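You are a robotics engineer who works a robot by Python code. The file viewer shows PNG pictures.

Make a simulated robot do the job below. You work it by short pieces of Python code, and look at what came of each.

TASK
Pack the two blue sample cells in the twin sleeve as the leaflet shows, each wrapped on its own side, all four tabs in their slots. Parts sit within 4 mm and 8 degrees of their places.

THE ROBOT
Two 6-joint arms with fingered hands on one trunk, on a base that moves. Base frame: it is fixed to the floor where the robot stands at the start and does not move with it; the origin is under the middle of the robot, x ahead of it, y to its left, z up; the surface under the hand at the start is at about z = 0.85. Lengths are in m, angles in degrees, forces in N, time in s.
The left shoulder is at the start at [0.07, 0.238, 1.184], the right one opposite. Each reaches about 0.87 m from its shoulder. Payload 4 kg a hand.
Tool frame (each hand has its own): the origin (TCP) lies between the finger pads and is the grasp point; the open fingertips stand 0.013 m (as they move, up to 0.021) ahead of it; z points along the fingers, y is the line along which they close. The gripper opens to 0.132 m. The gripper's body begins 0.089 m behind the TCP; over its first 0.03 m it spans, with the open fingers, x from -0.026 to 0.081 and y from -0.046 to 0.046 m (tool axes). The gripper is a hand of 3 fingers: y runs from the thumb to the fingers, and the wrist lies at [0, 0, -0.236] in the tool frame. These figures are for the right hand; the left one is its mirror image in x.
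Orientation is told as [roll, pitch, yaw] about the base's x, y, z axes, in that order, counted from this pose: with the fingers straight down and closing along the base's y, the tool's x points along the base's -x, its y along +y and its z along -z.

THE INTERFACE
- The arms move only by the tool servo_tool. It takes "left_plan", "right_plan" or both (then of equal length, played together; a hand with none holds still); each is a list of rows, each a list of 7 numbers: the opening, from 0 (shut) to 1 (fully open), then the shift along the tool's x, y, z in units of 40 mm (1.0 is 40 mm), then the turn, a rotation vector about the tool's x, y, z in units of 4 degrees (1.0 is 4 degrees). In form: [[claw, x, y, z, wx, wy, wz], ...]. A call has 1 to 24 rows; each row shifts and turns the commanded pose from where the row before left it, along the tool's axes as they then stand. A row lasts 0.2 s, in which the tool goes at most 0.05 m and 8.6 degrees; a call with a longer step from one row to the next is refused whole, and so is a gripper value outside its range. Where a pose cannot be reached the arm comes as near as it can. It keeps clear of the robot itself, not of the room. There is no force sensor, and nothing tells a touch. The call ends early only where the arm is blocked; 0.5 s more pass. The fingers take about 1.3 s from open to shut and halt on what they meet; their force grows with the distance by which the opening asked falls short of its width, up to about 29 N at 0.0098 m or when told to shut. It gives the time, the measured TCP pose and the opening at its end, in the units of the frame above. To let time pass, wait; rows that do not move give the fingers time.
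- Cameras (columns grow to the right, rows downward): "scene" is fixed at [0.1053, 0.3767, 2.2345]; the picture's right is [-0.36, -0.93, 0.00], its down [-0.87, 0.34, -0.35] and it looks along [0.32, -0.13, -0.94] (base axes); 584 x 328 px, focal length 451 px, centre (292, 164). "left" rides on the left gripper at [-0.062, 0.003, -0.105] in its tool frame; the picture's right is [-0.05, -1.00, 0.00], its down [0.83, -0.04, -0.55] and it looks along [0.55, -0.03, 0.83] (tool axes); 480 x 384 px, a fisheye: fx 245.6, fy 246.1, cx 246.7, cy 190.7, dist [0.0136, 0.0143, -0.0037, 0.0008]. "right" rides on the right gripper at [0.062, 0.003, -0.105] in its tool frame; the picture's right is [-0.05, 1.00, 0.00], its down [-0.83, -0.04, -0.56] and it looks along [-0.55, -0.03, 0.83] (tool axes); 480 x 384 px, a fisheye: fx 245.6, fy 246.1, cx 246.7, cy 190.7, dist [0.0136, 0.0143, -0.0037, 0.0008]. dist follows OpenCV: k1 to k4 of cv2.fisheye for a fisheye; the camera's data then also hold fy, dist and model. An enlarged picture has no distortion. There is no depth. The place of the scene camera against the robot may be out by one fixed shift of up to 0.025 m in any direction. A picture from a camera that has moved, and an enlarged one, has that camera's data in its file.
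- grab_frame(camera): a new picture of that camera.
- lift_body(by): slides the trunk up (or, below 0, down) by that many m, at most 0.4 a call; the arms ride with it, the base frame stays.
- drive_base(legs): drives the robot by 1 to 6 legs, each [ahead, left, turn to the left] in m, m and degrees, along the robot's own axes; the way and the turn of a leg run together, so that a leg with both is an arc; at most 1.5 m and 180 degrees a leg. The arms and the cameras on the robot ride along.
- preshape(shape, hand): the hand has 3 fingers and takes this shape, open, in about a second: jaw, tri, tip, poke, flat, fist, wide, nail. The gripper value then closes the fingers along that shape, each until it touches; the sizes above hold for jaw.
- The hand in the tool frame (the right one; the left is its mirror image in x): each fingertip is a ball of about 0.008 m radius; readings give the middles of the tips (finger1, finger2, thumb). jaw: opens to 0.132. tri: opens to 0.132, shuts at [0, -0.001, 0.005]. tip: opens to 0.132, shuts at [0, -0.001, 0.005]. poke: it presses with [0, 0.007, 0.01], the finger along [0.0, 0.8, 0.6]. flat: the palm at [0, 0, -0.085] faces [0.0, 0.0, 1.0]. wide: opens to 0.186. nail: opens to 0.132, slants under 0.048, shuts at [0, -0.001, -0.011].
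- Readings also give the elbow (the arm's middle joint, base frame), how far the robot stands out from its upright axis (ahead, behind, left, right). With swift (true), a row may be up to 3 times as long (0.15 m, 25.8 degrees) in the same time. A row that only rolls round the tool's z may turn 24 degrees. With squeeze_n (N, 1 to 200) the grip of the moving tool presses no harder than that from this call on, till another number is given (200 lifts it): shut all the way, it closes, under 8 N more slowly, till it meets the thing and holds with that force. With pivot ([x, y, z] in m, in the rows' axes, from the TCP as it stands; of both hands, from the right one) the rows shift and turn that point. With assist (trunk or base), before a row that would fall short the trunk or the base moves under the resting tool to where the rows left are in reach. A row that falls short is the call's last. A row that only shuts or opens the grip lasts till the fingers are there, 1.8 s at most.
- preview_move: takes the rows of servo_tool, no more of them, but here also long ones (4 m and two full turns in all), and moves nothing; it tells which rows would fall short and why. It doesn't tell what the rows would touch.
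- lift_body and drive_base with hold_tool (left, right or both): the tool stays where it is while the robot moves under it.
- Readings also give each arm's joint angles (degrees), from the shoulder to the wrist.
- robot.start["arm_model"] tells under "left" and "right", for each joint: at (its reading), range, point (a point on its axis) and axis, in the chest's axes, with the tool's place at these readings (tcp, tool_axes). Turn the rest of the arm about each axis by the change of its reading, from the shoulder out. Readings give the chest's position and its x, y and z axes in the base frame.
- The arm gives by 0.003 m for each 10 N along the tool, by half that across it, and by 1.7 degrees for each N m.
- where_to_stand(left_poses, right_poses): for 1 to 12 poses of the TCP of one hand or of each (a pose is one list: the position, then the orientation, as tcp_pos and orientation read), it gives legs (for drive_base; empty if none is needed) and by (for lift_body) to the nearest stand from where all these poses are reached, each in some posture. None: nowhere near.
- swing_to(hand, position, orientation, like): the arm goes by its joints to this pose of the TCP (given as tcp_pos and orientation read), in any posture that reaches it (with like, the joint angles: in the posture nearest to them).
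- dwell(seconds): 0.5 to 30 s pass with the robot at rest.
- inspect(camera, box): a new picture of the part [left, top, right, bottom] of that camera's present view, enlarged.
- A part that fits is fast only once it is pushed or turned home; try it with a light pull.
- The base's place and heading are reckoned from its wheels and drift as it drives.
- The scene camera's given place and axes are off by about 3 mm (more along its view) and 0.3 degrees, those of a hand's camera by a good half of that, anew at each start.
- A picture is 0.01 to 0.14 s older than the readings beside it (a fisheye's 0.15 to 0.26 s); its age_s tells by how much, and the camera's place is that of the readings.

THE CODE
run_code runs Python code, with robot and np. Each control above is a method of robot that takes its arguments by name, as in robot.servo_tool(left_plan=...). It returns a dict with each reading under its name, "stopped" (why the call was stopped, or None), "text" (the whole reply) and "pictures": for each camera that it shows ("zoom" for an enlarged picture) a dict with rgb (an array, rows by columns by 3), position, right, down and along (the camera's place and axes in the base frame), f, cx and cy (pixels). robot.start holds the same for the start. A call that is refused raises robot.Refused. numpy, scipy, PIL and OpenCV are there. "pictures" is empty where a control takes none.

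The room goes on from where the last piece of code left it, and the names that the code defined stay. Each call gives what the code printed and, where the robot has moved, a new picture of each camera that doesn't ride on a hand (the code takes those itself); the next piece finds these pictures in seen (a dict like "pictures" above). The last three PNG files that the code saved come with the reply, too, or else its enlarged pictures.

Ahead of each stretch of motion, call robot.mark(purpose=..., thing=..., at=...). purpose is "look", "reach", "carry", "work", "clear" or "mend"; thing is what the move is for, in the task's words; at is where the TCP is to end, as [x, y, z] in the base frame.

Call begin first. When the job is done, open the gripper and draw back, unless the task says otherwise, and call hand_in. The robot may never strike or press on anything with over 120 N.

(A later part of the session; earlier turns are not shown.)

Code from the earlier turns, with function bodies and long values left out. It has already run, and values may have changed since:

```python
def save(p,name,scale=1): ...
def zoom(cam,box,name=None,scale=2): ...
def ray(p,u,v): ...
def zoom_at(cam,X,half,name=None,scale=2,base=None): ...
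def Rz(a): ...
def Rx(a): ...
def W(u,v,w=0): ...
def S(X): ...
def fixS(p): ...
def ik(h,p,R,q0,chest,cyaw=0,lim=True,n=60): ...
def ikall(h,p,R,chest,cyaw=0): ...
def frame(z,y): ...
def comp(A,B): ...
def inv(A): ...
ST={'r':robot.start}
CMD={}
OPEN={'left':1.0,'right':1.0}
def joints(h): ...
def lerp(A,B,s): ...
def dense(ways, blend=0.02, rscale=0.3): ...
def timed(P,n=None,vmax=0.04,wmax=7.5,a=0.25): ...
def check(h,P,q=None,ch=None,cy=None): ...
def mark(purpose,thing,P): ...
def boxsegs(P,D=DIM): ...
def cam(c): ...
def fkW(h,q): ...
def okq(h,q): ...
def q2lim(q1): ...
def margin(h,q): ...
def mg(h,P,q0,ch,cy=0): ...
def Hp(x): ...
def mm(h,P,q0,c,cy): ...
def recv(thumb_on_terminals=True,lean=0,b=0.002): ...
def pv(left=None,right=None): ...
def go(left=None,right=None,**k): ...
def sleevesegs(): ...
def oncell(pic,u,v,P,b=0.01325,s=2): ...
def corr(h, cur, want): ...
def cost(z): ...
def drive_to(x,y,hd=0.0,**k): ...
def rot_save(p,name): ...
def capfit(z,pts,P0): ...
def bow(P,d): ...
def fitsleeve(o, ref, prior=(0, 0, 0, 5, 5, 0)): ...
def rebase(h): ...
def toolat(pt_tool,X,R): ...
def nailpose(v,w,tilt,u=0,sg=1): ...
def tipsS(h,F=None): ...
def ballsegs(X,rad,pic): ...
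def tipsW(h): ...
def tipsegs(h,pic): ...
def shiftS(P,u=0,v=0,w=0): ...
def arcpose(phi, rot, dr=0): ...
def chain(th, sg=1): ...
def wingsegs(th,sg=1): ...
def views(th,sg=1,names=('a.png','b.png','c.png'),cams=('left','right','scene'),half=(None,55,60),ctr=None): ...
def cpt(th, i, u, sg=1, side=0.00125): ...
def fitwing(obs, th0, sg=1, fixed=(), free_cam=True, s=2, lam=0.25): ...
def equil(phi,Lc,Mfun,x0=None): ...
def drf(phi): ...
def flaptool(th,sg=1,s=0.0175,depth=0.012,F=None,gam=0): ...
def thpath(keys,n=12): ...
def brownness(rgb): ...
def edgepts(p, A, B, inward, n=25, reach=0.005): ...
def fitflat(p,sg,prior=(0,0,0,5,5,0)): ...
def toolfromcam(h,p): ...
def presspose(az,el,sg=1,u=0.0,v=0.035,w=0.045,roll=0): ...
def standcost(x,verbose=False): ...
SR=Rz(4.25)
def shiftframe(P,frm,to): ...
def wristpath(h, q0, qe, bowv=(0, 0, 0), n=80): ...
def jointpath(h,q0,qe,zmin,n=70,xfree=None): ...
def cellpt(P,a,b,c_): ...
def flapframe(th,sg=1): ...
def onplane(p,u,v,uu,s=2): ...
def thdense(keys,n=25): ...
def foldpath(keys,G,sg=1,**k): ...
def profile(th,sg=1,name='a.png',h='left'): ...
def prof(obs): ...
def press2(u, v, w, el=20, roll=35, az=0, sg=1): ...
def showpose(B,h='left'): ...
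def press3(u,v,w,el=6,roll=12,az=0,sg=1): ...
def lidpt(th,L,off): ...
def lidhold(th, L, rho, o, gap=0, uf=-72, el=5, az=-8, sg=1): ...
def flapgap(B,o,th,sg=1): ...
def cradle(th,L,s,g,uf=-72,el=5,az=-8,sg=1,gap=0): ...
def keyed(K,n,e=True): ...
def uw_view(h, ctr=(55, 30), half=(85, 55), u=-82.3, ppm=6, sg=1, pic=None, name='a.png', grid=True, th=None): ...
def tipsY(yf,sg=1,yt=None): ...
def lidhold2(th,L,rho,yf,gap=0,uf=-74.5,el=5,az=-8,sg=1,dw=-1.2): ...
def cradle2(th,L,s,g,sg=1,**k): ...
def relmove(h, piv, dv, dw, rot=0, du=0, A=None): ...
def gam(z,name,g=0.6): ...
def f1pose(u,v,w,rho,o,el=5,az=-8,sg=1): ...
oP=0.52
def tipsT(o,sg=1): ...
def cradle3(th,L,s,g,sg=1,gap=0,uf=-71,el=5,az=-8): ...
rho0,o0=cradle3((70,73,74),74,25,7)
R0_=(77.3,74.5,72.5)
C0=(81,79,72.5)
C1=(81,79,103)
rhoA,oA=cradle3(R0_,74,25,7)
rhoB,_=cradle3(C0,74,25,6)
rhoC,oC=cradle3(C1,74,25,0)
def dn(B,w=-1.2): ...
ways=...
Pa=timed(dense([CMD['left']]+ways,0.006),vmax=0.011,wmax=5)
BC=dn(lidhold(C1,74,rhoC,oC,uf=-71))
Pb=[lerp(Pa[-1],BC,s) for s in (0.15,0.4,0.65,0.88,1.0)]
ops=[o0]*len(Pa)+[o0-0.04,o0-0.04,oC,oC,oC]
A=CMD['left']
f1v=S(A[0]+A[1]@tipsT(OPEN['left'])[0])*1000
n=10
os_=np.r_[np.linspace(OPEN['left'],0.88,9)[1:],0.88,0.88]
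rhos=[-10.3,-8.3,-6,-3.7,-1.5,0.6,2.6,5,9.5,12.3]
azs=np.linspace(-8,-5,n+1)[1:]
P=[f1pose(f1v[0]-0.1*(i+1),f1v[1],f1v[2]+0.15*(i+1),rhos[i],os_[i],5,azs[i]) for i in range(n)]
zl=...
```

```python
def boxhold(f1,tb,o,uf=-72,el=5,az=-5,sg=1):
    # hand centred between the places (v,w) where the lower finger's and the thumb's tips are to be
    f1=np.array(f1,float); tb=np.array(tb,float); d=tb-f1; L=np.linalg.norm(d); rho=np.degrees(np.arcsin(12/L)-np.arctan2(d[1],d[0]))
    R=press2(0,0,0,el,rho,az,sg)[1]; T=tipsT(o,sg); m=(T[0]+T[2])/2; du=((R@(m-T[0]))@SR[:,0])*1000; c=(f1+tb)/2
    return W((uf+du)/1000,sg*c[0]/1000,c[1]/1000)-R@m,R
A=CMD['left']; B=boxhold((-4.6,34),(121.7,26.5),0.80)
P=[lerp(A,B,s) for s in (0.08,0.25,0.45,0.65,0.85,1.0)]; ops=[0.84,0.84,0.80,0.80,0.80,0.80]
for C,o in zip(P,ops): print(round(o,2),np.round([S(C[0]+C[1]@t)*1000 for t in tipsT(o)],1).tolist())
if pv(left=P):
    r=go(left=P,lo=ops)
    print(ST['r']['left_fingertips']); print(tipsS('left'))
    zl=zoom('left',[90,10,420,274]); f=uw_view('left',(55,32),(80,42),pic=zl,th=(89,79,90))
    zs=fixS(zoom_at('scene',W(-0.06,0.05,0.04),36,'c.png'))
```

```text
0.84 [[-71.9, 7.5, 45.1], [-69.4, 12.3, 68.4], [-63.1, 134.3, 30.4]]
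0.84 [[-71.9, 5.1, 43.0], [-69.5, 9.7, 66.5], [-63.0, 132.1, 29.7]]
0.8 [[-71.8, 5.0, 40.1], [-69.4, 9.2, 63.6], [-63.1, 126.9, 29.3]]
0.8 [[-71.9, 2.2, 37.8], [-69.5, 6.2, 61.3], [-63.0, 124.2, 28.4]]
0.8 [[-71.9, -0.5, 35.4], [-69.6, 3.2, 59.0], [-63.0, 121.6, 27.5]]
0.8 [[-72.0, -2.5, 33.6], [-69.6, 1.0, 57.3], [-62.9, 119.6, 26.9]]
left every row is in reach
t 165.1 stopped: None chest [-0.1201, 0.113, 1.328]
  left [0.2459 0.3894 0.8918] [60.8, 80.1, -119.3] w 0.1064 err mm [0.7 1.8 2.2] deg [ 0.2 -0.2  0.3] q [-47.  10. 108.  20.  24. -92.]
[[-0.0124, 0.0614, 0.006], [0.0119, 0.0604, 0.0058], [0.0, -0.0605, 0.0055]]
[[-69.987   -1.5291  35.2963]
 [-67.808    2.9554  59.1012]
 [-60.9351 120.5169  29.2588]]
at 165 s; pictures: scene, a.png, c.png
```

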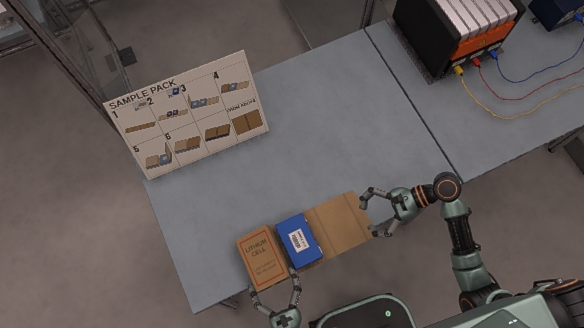

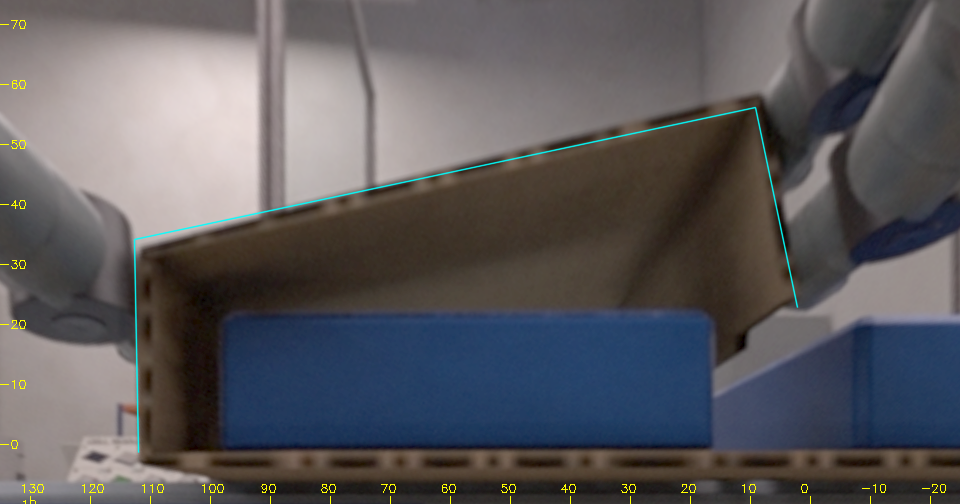

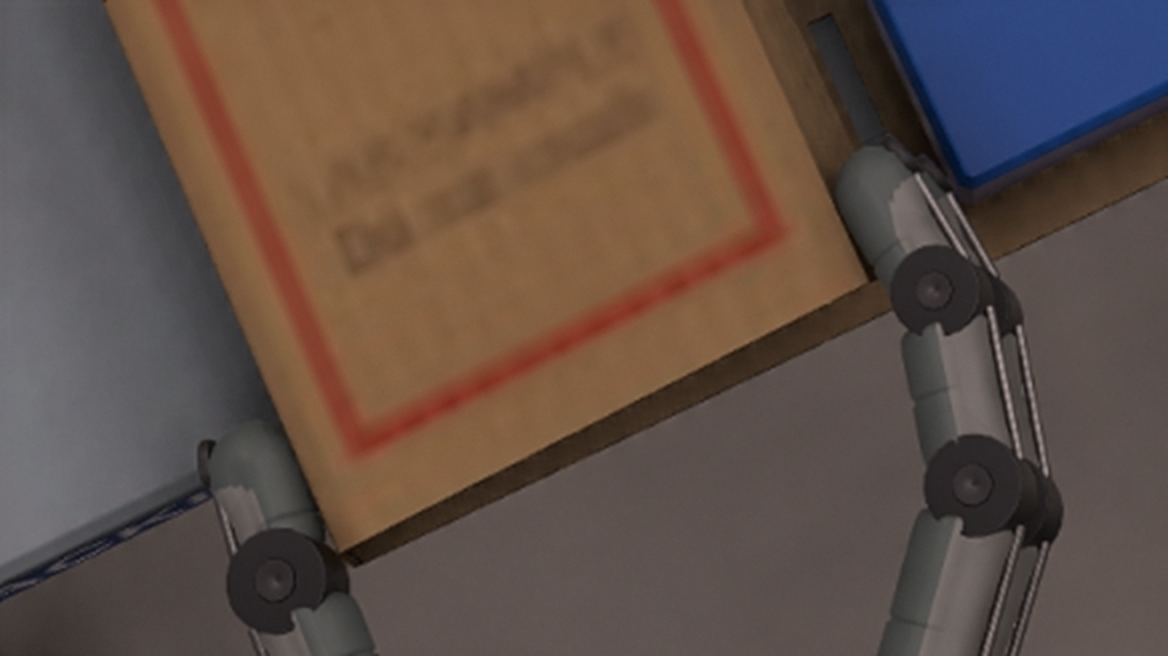

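```python
th0=np.array((90,76,93.)); th1=np.array((90,86.3,91.3)); A=CMD['left']; G=comp(inv(flapframe(th0)),A)
P=[comp(flapframe(th0+(th1-th0)*s),G) for s in (0.1,0.3,0.52,0.74,0.92,1.0)]
T=np.array(ST['r']['left_fingertips'])
for C in [A]+P: print(np.round([S(C[0]+C[1]@t)*1000 for t in T],1).tolist())
if pv(left=P):
    r=go(left=P)
    print(ST['r']['left_fingertips']); print(tipsS('left'))
    zl=zoom('left',[90,20,420,284]); f=uw_view('left',(55,25),(80,35),pic=zl,th=th1)
    z2=zoom_at('left',W(-0.075,0.005,0.012),55); gam(z2,'b.png')
    zs=fixS(zoom_at('scene',W(0.0,0.0,0.02),40,'c.png'))
```

```text
[[-71.1, -3.3, 33.3], [-68.8, 1.3, 57.0], [-61.5, 118.7, 26.8]]
[[-71.1, -3.3, 31.2], [-68.8, 0.9, 55.1], [-61.5, 118.8, 26.6]]
[[-71.1, -3.3, 27.1], [-68.8, 0.2, 51.1], [-61.5, 118.9, 26.2]]
[[-71.1, -3.1, 22.7], [-68.8, -0.4, 46.7], [-61.5, 119.0, 25.8]]
[[-71.1, -2.7, 18.2], [-68.8, -0.9, 42.3], [-61.5, 119.2, 25.3]]
[[-71.1, -2.3, 14.5], [-68.8, -1.1, 38.7], [-61.5, 119.4, 25.0]]
[[-71.1, -2.1, 12.9], [-68.8, -1.1, 37.1], [-61.5, 119.5, 24.8]]
left every row is in reach
t 167.9 stopped: None chest [-0.1196, 0.1133, 1.3281]
  left [0.2454 0.3877 0.8796] [0.8, 84.2, -178.8] w 0.1063 err mm [0.2 0.1 1. ] deg [0.1 0.1 0.3] q [ -46.    9.  106.   19.   24. -101.]
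[[-0.0132, 0.062, 0.005], [0.0115, 0.0603, 0.0053], [0.0, -0.0626, 0.0046]]
[[-71.7034  -2.485   13.0498]
 [-68.7991  -0.9417  37.5907]
 [-62.4111 121.7901  26.0469]]
at 168 s; pictures: scene, a.png, b.png, c.png
```

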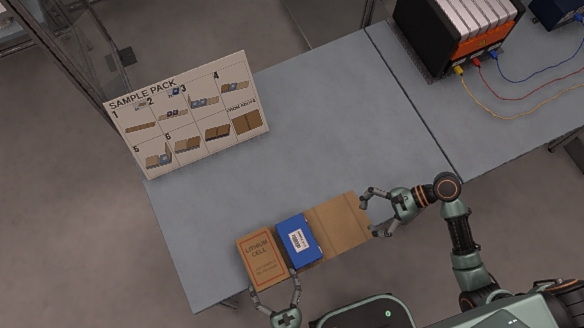

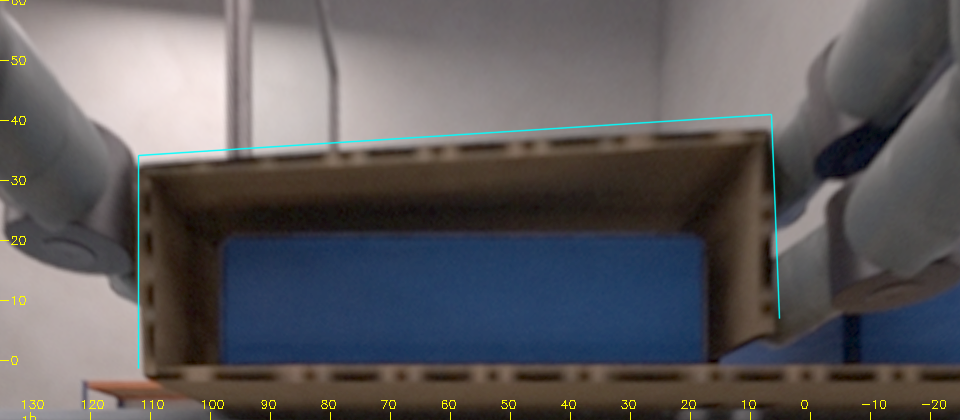

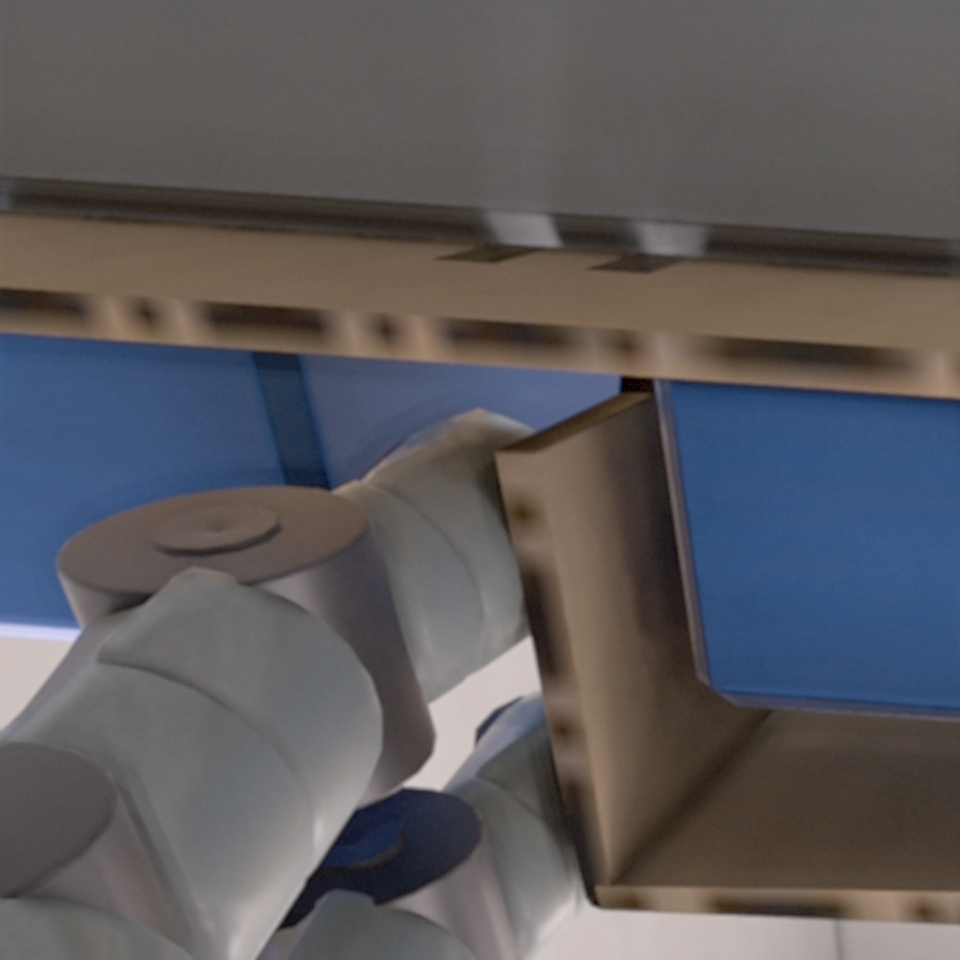

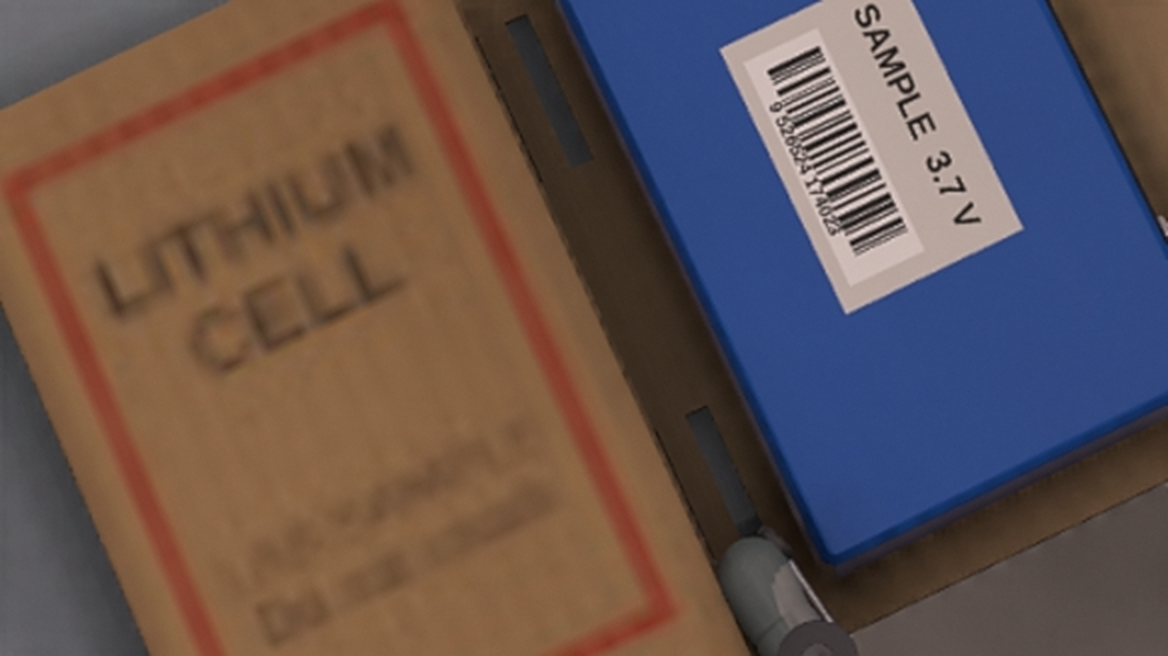

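```python
for nm,x,y,u in [('slotR',437,259,-.0621),('slotR',500,262,-.0621),('slotL',587,269,-.0621),('slotL',650,273,-.0621),('tab',620,392,-.061),('tab',652,392,-.061),('flap',495,453,-.0793),('flap',535,452,-.0793),('cell',657,390,-.073),('cell',697,670,-.073),('base',520,370,-.0823),('base',520,322,-.0823),('h3',590,895,-.0823)]:
    print(nm,np.round(onplane(z2,x,y,u),1))
print(S(z2['position'])*1000)
```

```text
slotR [-62.1  -7.6  -3.7]
slotR [-62.1  -2.9  -3.8]
slotL [-62.1   3.6  -3.7]
slotL [-62.1   8.3  -3.8]
tab [-61.    4.1   5.3]
tab [-61.    6.6   5.2]
flap [-79.3   4.2   5.4]
flap [-79.3   6.9   5.1]
cell [-73.   12.8   2.1]
cell [-73.   12.7  22.7]
base [-82.3   8.6  -0.9]
base [-82.3   9.2  -3.8]
h3 [-82.3   6.6  37.3]
[-179.0757   63.646   -24.    ]
at 168 s; pictures: none, as the robot has not moved
```

```python
A=CMD['left']; B=relmove('left',(-2,13),0.55,-6.7,rot=2.2)
T=np.array(ST['r']['left_fingertips'])
for C in (A,B): print(np.round([S(C[0]+C[1]@t)*1000 for t in T],1).tolist())
P=[lerp(A,B,s) for s in (0.2,0.45,0.7,0.88,1.0)]
mark('mend','left tabs into their slots',B); r=go(left=P)
print(ST['r']['left_fingertips']); print(tipsS('left'))
zl=zoom('left',[90,30,420,294]); f=uw_view('left',(55,25),(80,35),pic=zl,th=(90,90,90))
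z2=zoom_at('left',W(-0.075,0.005,0.012),55); gam(z2,'b.png')
zs=fixS(zoom_at('scene',W(0.0,0.0,0.02),40,'c.png'))
```

```text
[[-72.2, -2.6, 12.2], [-69.3, -1.0, 36.8], [-62.2, 121.7, 24.9]]
[[-72.2, -2.0, 5.5], [-69.3, -1.4, 30.1], [-62.2, 121.7, 22.9]]
t 169.2 stopped: None chest [-0.1196, 0.1131, 1.3281]
  left [0.2458 0.3891 0.8759] [-16.8, 84.0, 163.4] w 0.1066 err mm [0.6 1.5 1.7] deg [-0.2 -0.1  0. ] q [ -45.    9.  105.   19.   25. -102.]
[[-0.0132, 0.062, 0.005], [0.0115, 0.0604, 0.0057], [0.0001, -0.0618, 0.0053]]
[[-71.4704  -0.6577   7.3988]
 [-68.2474  -0.0297  31.9418]
 [-60.9466 122.2479  24.3362]]
at 169 s; pictures: scene, a.png, b.png, c.png
```

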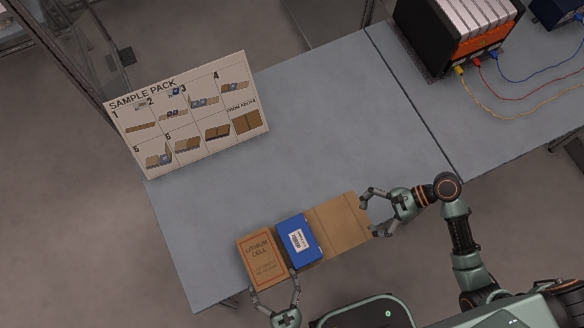

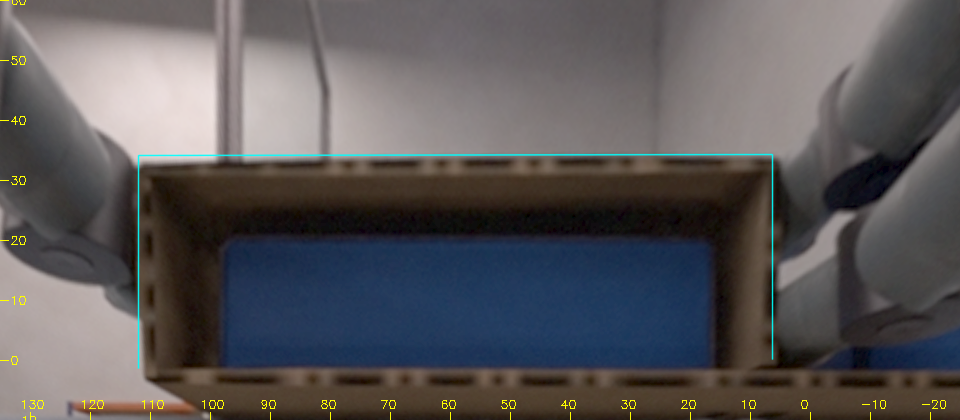

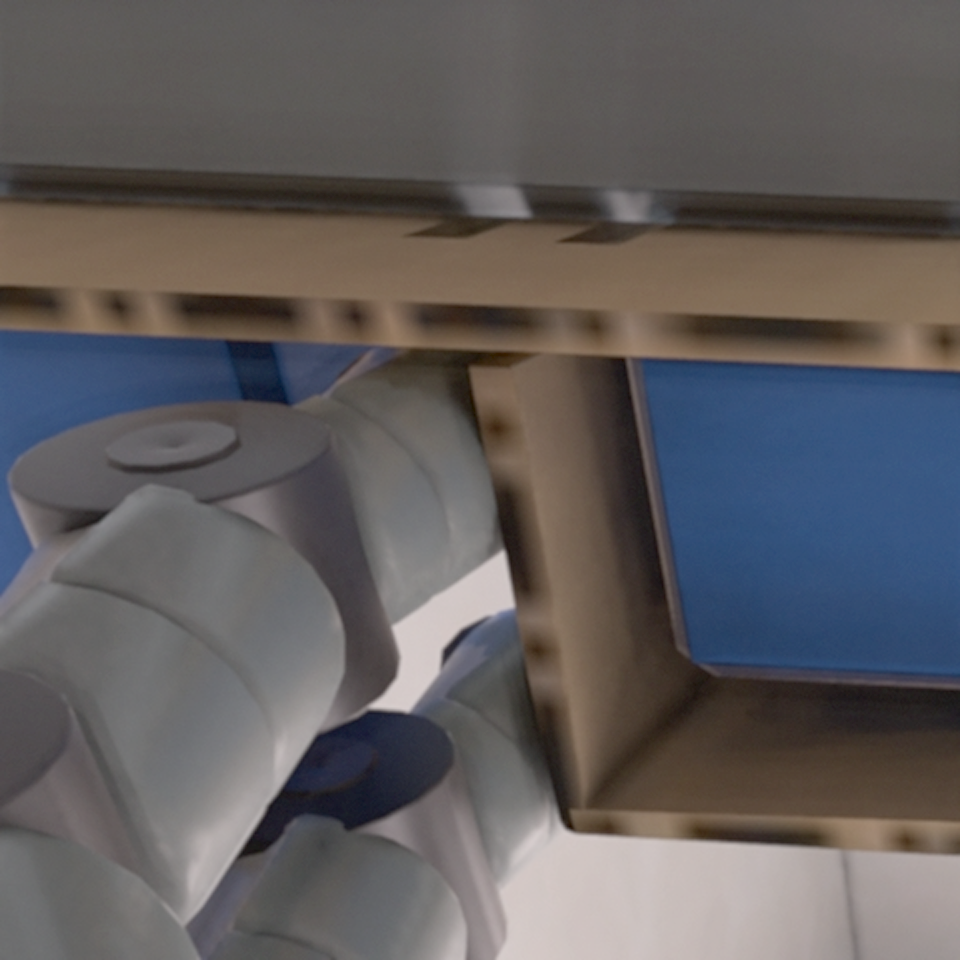

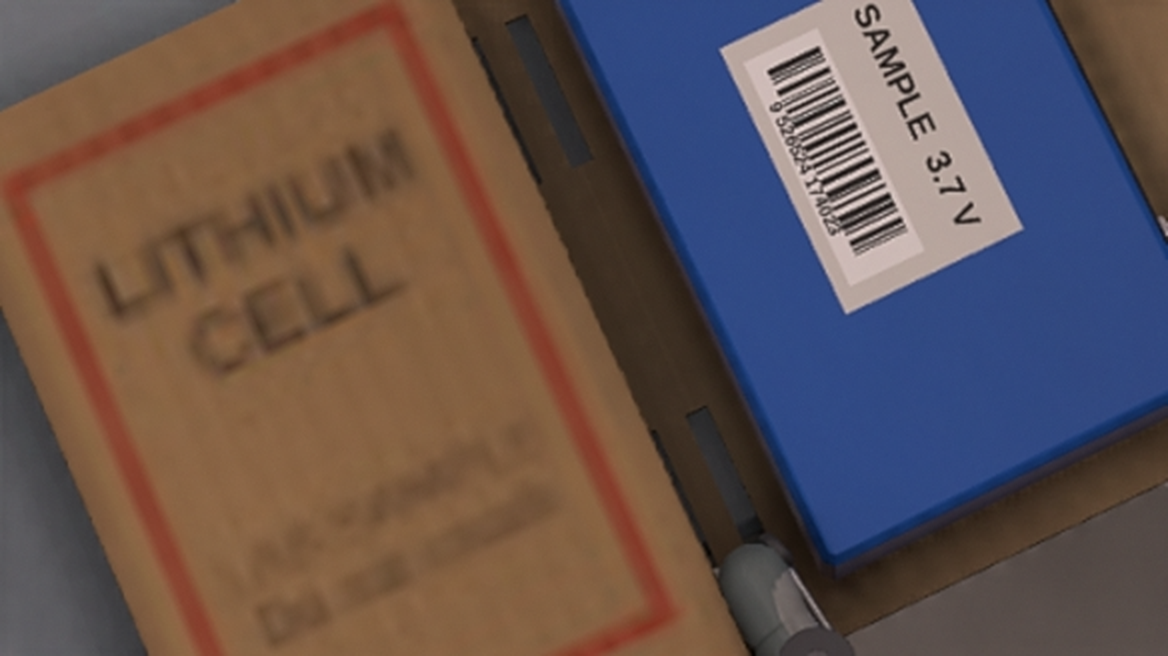

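```python
A=CMD['left']; B=relmove('left',(121,24),0,0,rot=1.05)
P=[lerp(A,B,s) for s in (0.5,1.0)]
r=go(left=P)
print(ST['r']['left_fingertips']); print(tipsS('left'))
zl=zoom('left',[90,30,420,294]); f=uw_view('left',(55,25),(80,35),pic=zl,th=(90,90,90))
z2=zoom_at('left',W(-0.075,0.005,0.012),55); gam(z2,'b.png')
```

```text
t 170.1 stopped: None chest [-0.1197, 0.1131, 1.3281]
  left [0.2478 0.3882 0.875 ] [-24.2, 83.5, 156.3] w 0.1069 err mm [2.6 0.5 1.9] deg [-0.4  0.   0.3] q [ -45.    9.  105.   18.   25. -103.]
[[-0.0132, 0.062, 0.005], [0.0115, 0.0604, 0.0057], [0.0, -0.0622, 0.0042]]
[[-69.3014  -1.4441   5.4915]
 [-66.0282  -1.2039  30.0347]
 [-60.3634 121.6864  24.4527]]
at 170 s; pictures: scene, a.png, b.png
```

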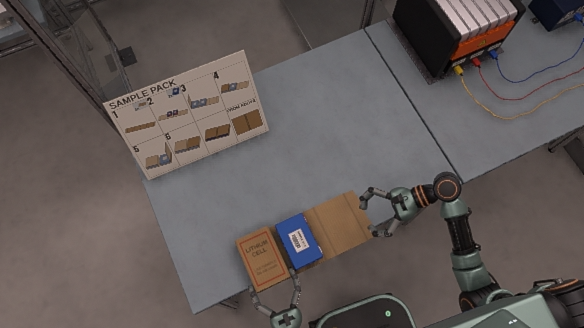

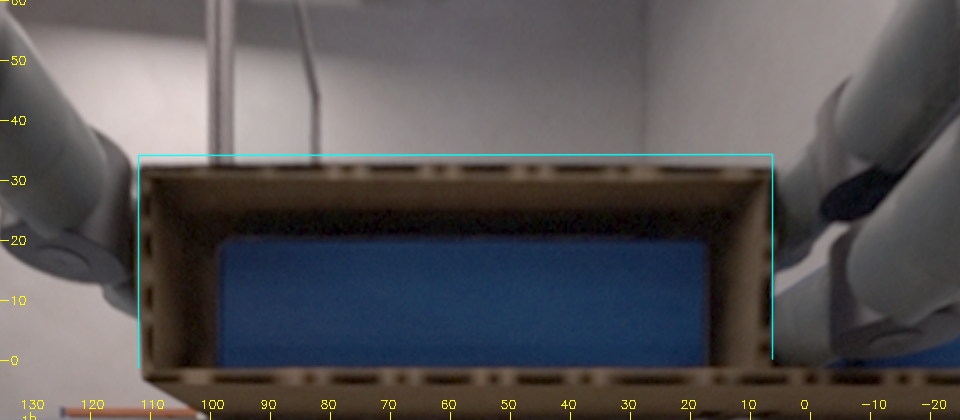

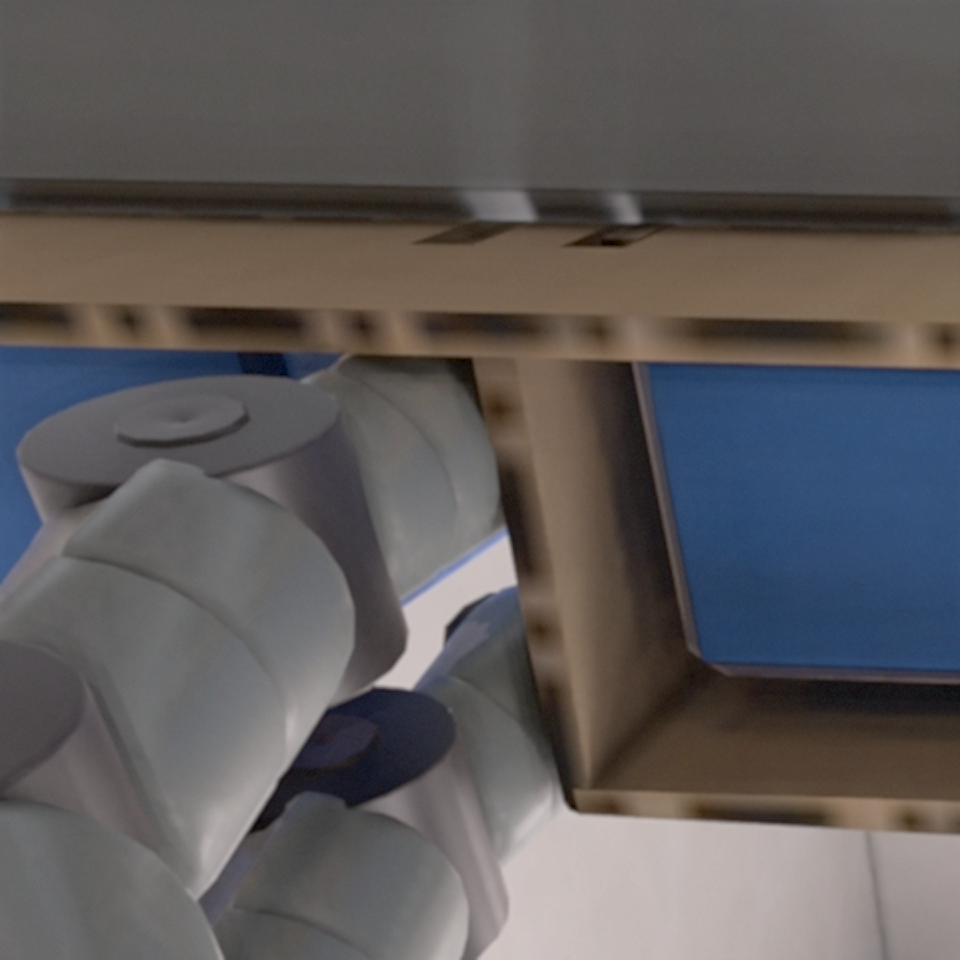

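```python
A=CMD['left']; A1=shiftS(A,0,0.4,1.2); A2=shiftS(A,0,0.6,2.2)
P=[A1,A1,A2,shiftS(A,-4,0.8,4),shiftS(A,-13,1.2,6),shiftS(A,-27,2,11),shiftS(A,-40,3,19),shiftS(A,-47,3,27)]
if pv(left=P):
    mark('clear','left lid of the twin sleeve',P[-1]); r=go(left=P,lo=[0.85]*len(P))
    print(ST['r']['left_fingertips']); print(tipsS('left'))
    zl=zoom('left',[110,20,400,252]); f=uw_view('left',(55,20),(80,30),pic=zl,th=(90,90,90))
    z2=zoom_at('left',W(-0.075,0.005,0.012),45); gam(z2,'b.png')
    zs=fixS(zoom_at('scene',W(0.0,0.0,0.02),60,'c.png'))
```

```text
left every row is in reach
t 172.3 stopped: None chest [-0.1198, 0.1132, 1.3281]
  left [0.2002 0.3883 0.9026] [-25.0, 83.6, 155.5] w 0.1112 err mm [2.1 1.1 2.5] deg [-0.3 -0.1  0.3] q [ -55.   10.  112.   21.   28. -105.]
[[-0.0121, 0.064, 0.0049], [0.0121, 0.0648, 0.0047], [0.0002, -0.066, 0.0035]]
[[-116.8581    0.1465   34.0654]
 [-114.7458   -1.9357   58.0971]
 [-108.2435  129.1317   52.5543]]
at 172 s; pictures: scene, a.png, b.png, c.png
```

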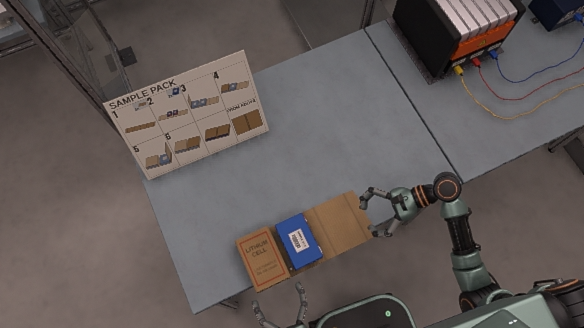

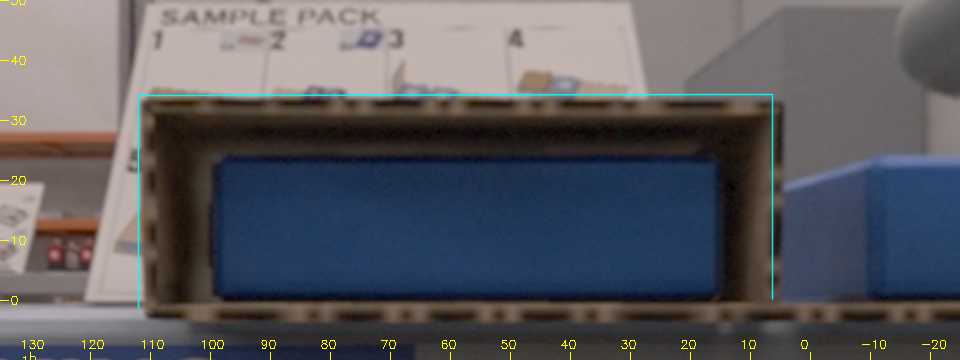

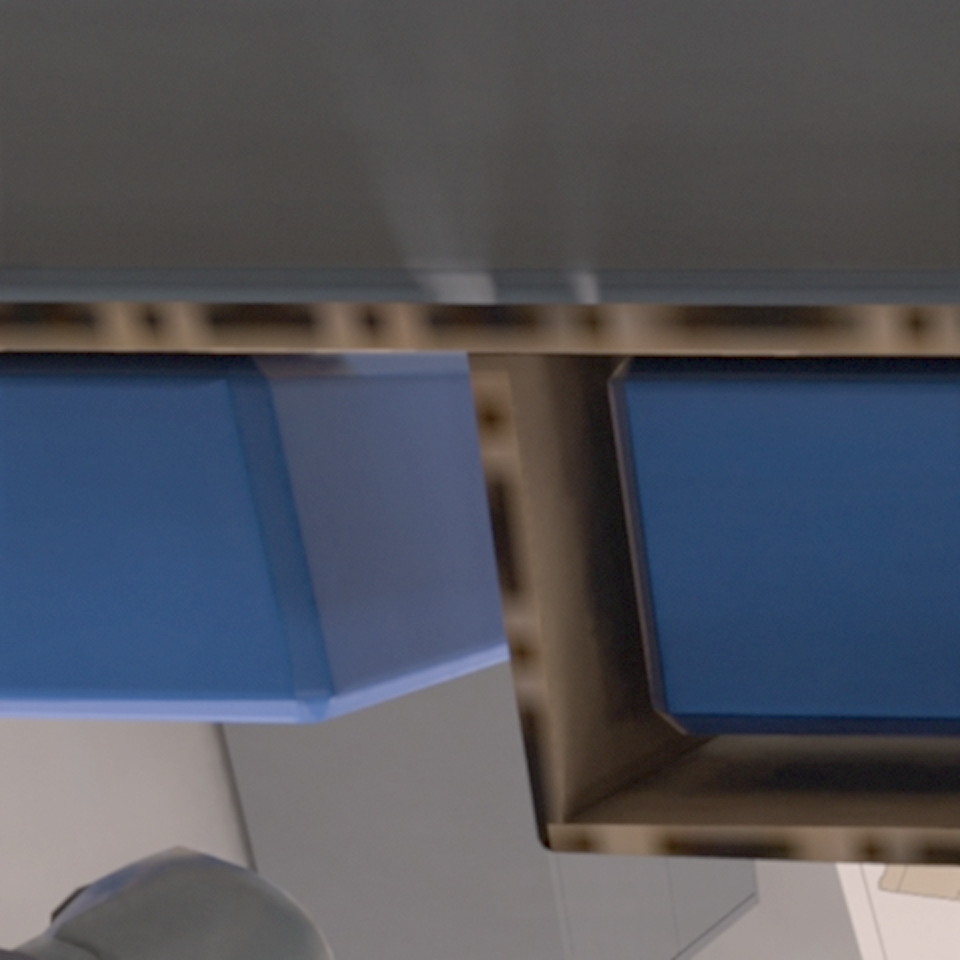

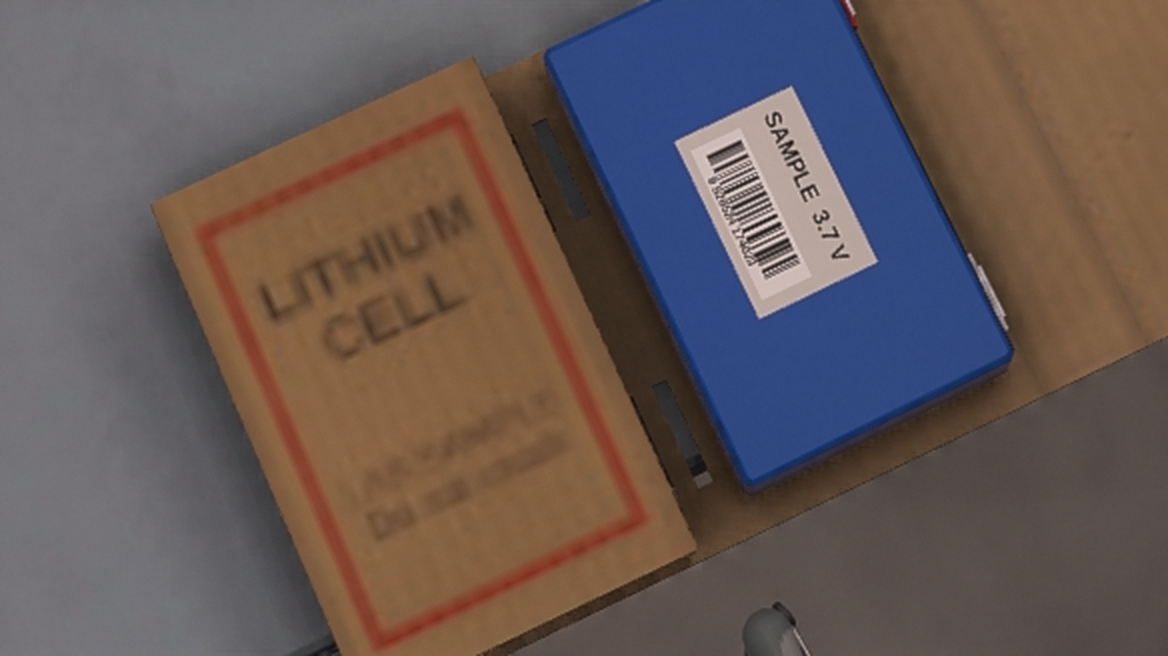

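```python
c=S(zl['position'])*1000; print(c)
for nm,x,y,u in [('cellL',214,230,-73),('cellR',720,230,-73),('wall',150,230,-82.3),('flap top',778,112,-82.3),('rcell',868,230,-73)]:
    v,w=f(x,y); k=(u-c[0])/(-82.3-c[0]); print(nm,round(c[1]+(v-c[1])*k,1),round(c[2]+(w-c[2])*k,1))
print(ST['r']['robot x, y, heading'],ST['r']['stands out'],joints('right'),CMD['right'][0])
```

```text
[-227.1021   69.1203   -1.2   ]
cellL 101.2 12.5
cellR 11.5 12.5
wall 110.0 11.7
flap top 5.3 31.3
rcell -14.8 12.5
[-0.1177, 0.1169, -1.3] [0.497, 0.271, 0.363, 0.297] [  1.8  -5.1 111.6  59.6 -99.4  19.3] [0.3011 0.096  1.003 ]
at 172 s; pictures: none, as the robot has not moved
```

```python
def flapR(th,off=0,s=0.0175,depth=0.012):
    p,R=flaptool(th,-1,s,depth); c=p+0.005*R[:,2]; dR=SR@Rx(-off)@SR.T   # off>0: hand rolled ahead in the folding sense
    return c+dR@(p-c),dR@R
PR=[shiftS(flapR((0,0,0),10),-45,0,0),flapR((0,0,0),10),flapR((20,14,5),10),flapR((45,24,8),10),flapR((70,31,10),10),flapR((87,38,18),10),flapR((87,45,60),14),flapR((87,62,88),16),
    f1pose(-100,75,150,15,0.6,5,-8,-1),f1pose(-68,70,140,10,0.6,5,-8,-1),f1pose(-68,62,105,5,0.6,5,-8,-1),lidhold((75,55,90),50,20,0.7,sg=-1),lidhold((90,90,90),50,12,0.5,sg=-1)]
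def costR(x,verbose=False,q0=(-51,34,81,38,58,170)):
    bx,by,hd,z=x; cc=np.array([bx,by,z]); q=np.array(q0,float); ms=[]; pen=0
    for B in PR:
        q,e=ik('right',*B,q,cc,hd,lim=False,n=30); m=margin('right',q)-e*2000; ms.append(m); pen+=max(0,20-abs(q[4]))**2*0.05
        if verbose: print(np.round(q),round(m,1))
    return sum(max(0,6-m)**2 for m in ms)+pen+0.002*hd**2+20*(by-0.117)**2+100*(z-1.328)**2+2e3*max(0,bx+0.06)**2
from scipy.optimize import minimize
for x0 in ([-0.095,0.555,10,1.328],[-0.145,0.483,9.8,1.328]):
    print(x0,costR(x0,True))
so=minimize(costR,[-0.12,0.52,10,1.328],method='Nelder-Mead',options=dict(maxfev=250,initial_simplex=np.array([-0.12,0.52,10,1.328])+np.r_[np.zeros((1,4)),np.diag([0.03,0.04,-6,0.03])]))
print(so.x,costR(so.x,True))
```

```text
[-49.  38.  68.  36.  66. 182.] -4.9
[-45.  39.  69.  36.  61. 182.] -4.9
[-66.  55.  94.  63.  64. 124.] 0.2
[-81.  69. 115.  80.  75.  67.] -7.5
[-73.  47. 126.  69.  55.  22.] -3.4
[-65.  21. 124.  45.  36.  -2.] 0.7
[-61.  14. 120.  34.  34. -48.] 2.3
[-57.   9. 113.  23.  36. -87.] 4.5
[ -98.   90.  123.   87.   91. -109.] -20.4
[ -94.   94.  123.   92.   90. -113.] -14.1
[-111.  124.  118.  112.  118. -113.] -22.3
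[-118.  149.  120.  133.  136.  -94.] -26.1
[-124.  161.  111.  151.  138.  -91.] -29.1
[-0.095, 0.555, 10, 1.328] 4756.145752736419
[-46.  33.  80.  36.  54. 173.] -0.4
[-41.  34.  79.  35.  49. 173.] -0.6
[-56.  46. 102.  61.  49. 114.] 5.2
[-62.  48. 121.  75.  48.  56.] 2.0
[-57.  22. 128.  59.  27.  16.] 4.7
[-53.  -1. 125.  15.  19.  12.] 6.6
[-51.  -5. 120.   5.  21. -34.] 4.6
[-48.  -7. 112.   1.  26. -79.] 2.4
[ -69.   51.  129.   75.   44. -117.] -1.6
[ -61.   47.  128.   77.   36. -125.] 2.5
[ -56.   35.  122.   61.   27. -120.] 5.1
[-51.  11. 121.  22.  16. -83.] 7.3
[-47.   3. 112.  -1.  20. -75.] 9.4
[-0.145, 0.483, 9.8, 1.328] 192.45118492887178
[-31.  27.  76.  55.  46. 153.] 9.3
[-24.  28.  71.  54.  43. 155.] 8.5
[-35.  36.  95.  81.  41.  92.] 15.5
[-35.  33. 111.  97.  40.  30.] 15.7
[-27.  14. 113.  96.  31. -23.] 15.3
[-22.   1. 107.  81.  26. -53.] 10.1
[-20.  -2. 102.  71.  26. -97.] 7.6
[ -17.   -3.   93.   59.   29. -132.] 6.0
[ -38.   31.  119.  106.   33. -152.] 10.2
[ -31.   30.  115.  110.   30. -160.] 6.0
[ -29.   24.  109.   99.   25. -159.] 6.5
[ -23.    9.  105.   90.   20. -150.] 11.1
[ -19.    3.   94.   66.   20. -137.] 12.9
[-0.3567  0.3392 29.4408  1.3473] 2.7703151324186552
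at 172 s; pictures: none, as the robot has not moved
```

```python
def costR2(x): return costR(x)+3e3*max(0,-0.25-x[0])**2
x0=np.array([-0.24,0.42,20,1.335])
so=minimize(costR2,x0,method='Nelder-Mead',options=dict(maxfev=200,initial_simplex=x0+np.r_[np.zeros((1,4)),np.diag([0.02,0.03,-4,0.02])]))
print(so.x,costR(so.x,True)); XR=so.x
for du in (0,0.14):
    z=SR@np.array([np.cos(np.radians(70)),0,-np.sin(np.radians(70))]); R=frame(z,SR[:,1]); p=W(-0.092+du,0,0.025)
    print(du,[(np.round(q).tolist(),round(margin('right',q),1)) for q,m in ikall('right',p,R,np.array([XR[0],XR[1],XR[3]]),XR[2])])
# where the hands ride during the drive
bx,by,bh=ST['r']['robot x, y, heading']
for h in ('left','right'):
    loc=Rz(bh).T@(CMD[h][0]-[bx,by,0])
    print(h,np.round(loc,3),[np.round(np.array([bx+(XR[0]-bx)*s,by+(XR[1]-by)*s,0])+Rz(bh+(XR[2]-bh)*s)@loc,3).tolist() for s in (0.25,0.5,0.75,1)])
pl=cam('left'); save(pl,'a.png',2); pr=cam('right'); save(pr,'b.png',2)
```

```text
[-42.  30.  79.  52.  52. 160.] 5.9
[-36.  31.  76.  52.  48. 161.] 5.7
[-48.  42. 100.  77.  49. 101.] 8.8
[-51.  42. 117.  90.  48.  42.] 7.6
[-43.  20. 122.  87.  33. -10.] 10.8
[-37.   1. 117.  69.  23. -39.] 11.0
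[-35.  -2. 112.  58.  24. -84.] 7.7
[ -32.   -4.  104.   46.   26. -120.] 5.6
[ -55.   42.  126.   94.   42. -133.] 5.4
[ -48.   40.  122.   98.   37. -142.] 9.0
[ -44.   31.  117.   87.   30. -143.] 11.0
[ -38.   12.  114.   75.   20. -133.] 14.2
[ -33.    5.  105.   51.   19. -122.] 14.2
[-0.2755  0.4051 25.083   1.339 ] 3.56859531642111
0 [([-10.0, 5.0, 120.0, -2.0, -92.0, -68.0], np.float64(12.0))]
0.14 [([13.0, 12.0, 93.0, 4.0, -87.0, -69.0], np.float64(20.6))]
left [0.31  0.277 0.9  ] [[0.126, 0.494, 0.9], [0.049, 0.596, 0.9], [-0.03, 0.694, 0.9], [-0.113, 0.788, 0.9]]
right [ 0.419 -0.011  1.003] [[0.261, 0.216, 1.003], [0.216, 0.336, 1.003], [0.165, 0.455, 1.003], [0.109, 0.572, 1.003]]
at 172 s; pictures: a.png, b.png
```

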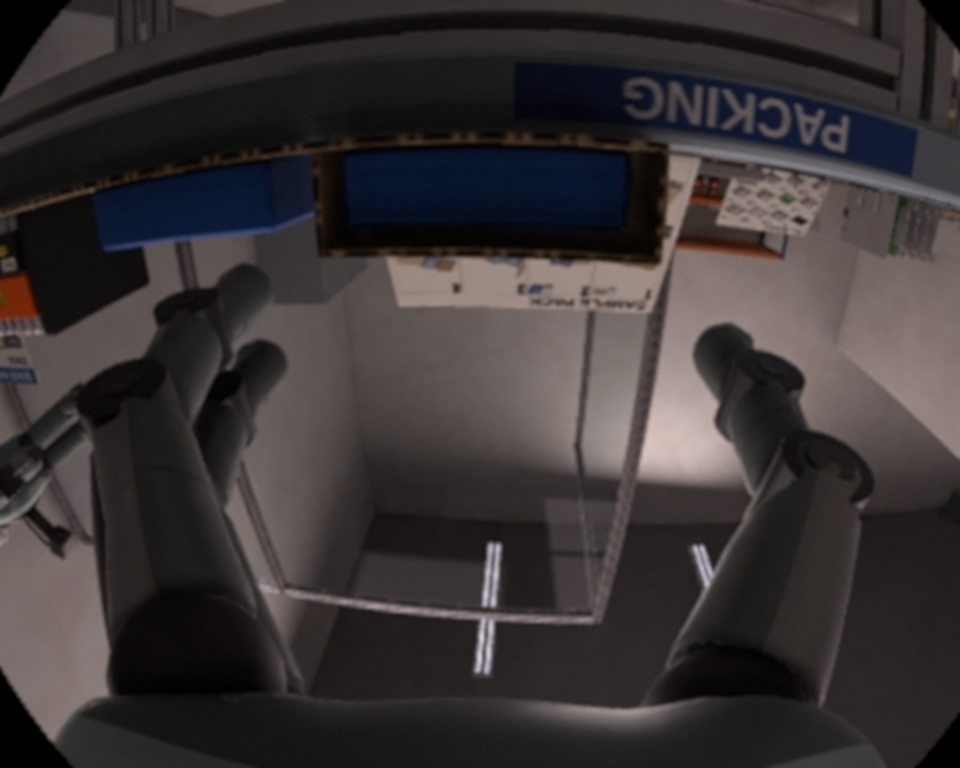

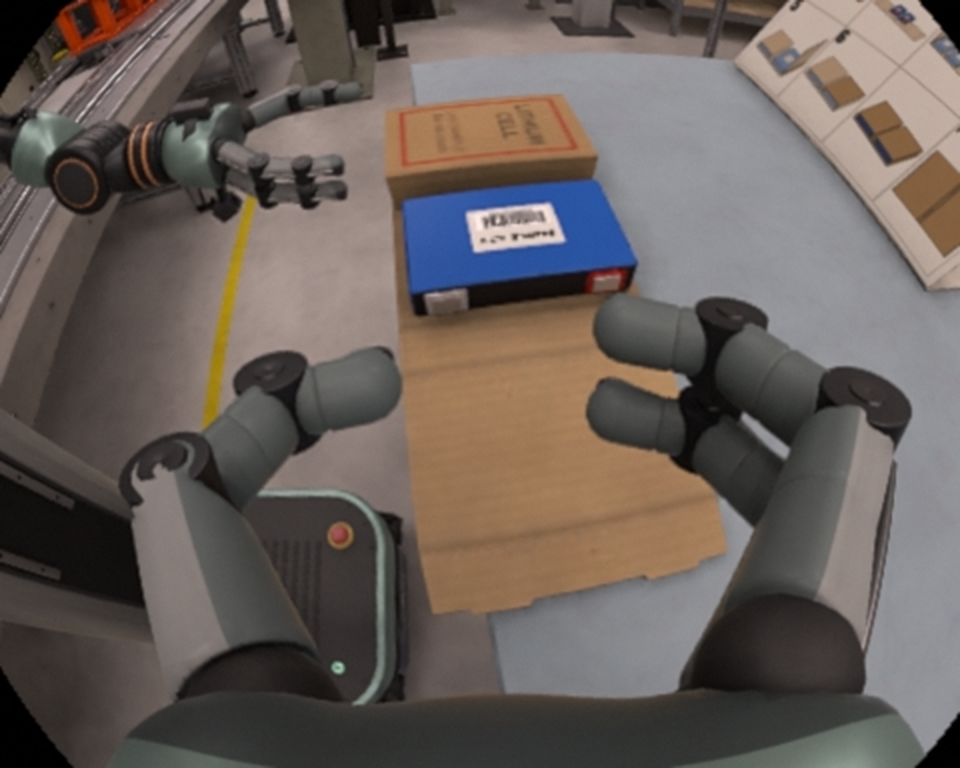

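```python
def oz(p,x,y,z): 
    d=ray(p,x/2,y/2); t=(z-p['position'][2])/d[2]; return np.round(p['position']+t*d,3)
for nm,x,y in [('yellow',208,420),('yellow',250,200),('leg',247,92),('post',325,85),('base front',405,600),('base left',300,492)]: print(nm,oz(pr,x,y,0))
for z in (0.6,0.7,0.8,0.9): print(z,[oz(pr,x,y,z).tolist() for x,y in [(35,425),(75,260),(215,40),(0,320),(180,30)]])
zz=zoom('right',[0,0,200,240],'a.png')
```

```text
yellow [-0.467  0.612  0.   ]
yellow [-0.542  1.567  0.   ]
leg [-0.87   2.645  0.   ]
post [-0.381  2.519  0.   ]
base front [0.096 0.127 0.   ]
base left [-0.161  0.394  0.   ]
0.6 [[-0.408, 0.306, 0.6], [-0.491, 0.673, 0.6], [-0.541, 1.791, 0.6], [-0.671, 0.554, 0.6], [-0.834, 2.114, 0.6]]
0.7 [[-0.268, 0.251, 0.7], [-0.335, 0.544, 0.7], [-0.375, 1.44, 0.7], [-0.478, 0.45, 0.7], [-0.609, 1.699, 0.7]]
0.8 [[-0.128, 0.195, 0.8], [-0.178, 0.416, 0.8], [-0.208, 1.089, 0.8], [-0.286, 0.345, 0.8], [-0.384, 1.284, 0.8]]
0.9 [[0.012, 0.14, 0.9], [-0.022, 0.288, 0.9], [-0.042, 0.739, 0.9], [-0.094, 0.24, 0.9], [-0.16, 0.869, 0.9]]
at 172 s; pictures: a.png
```

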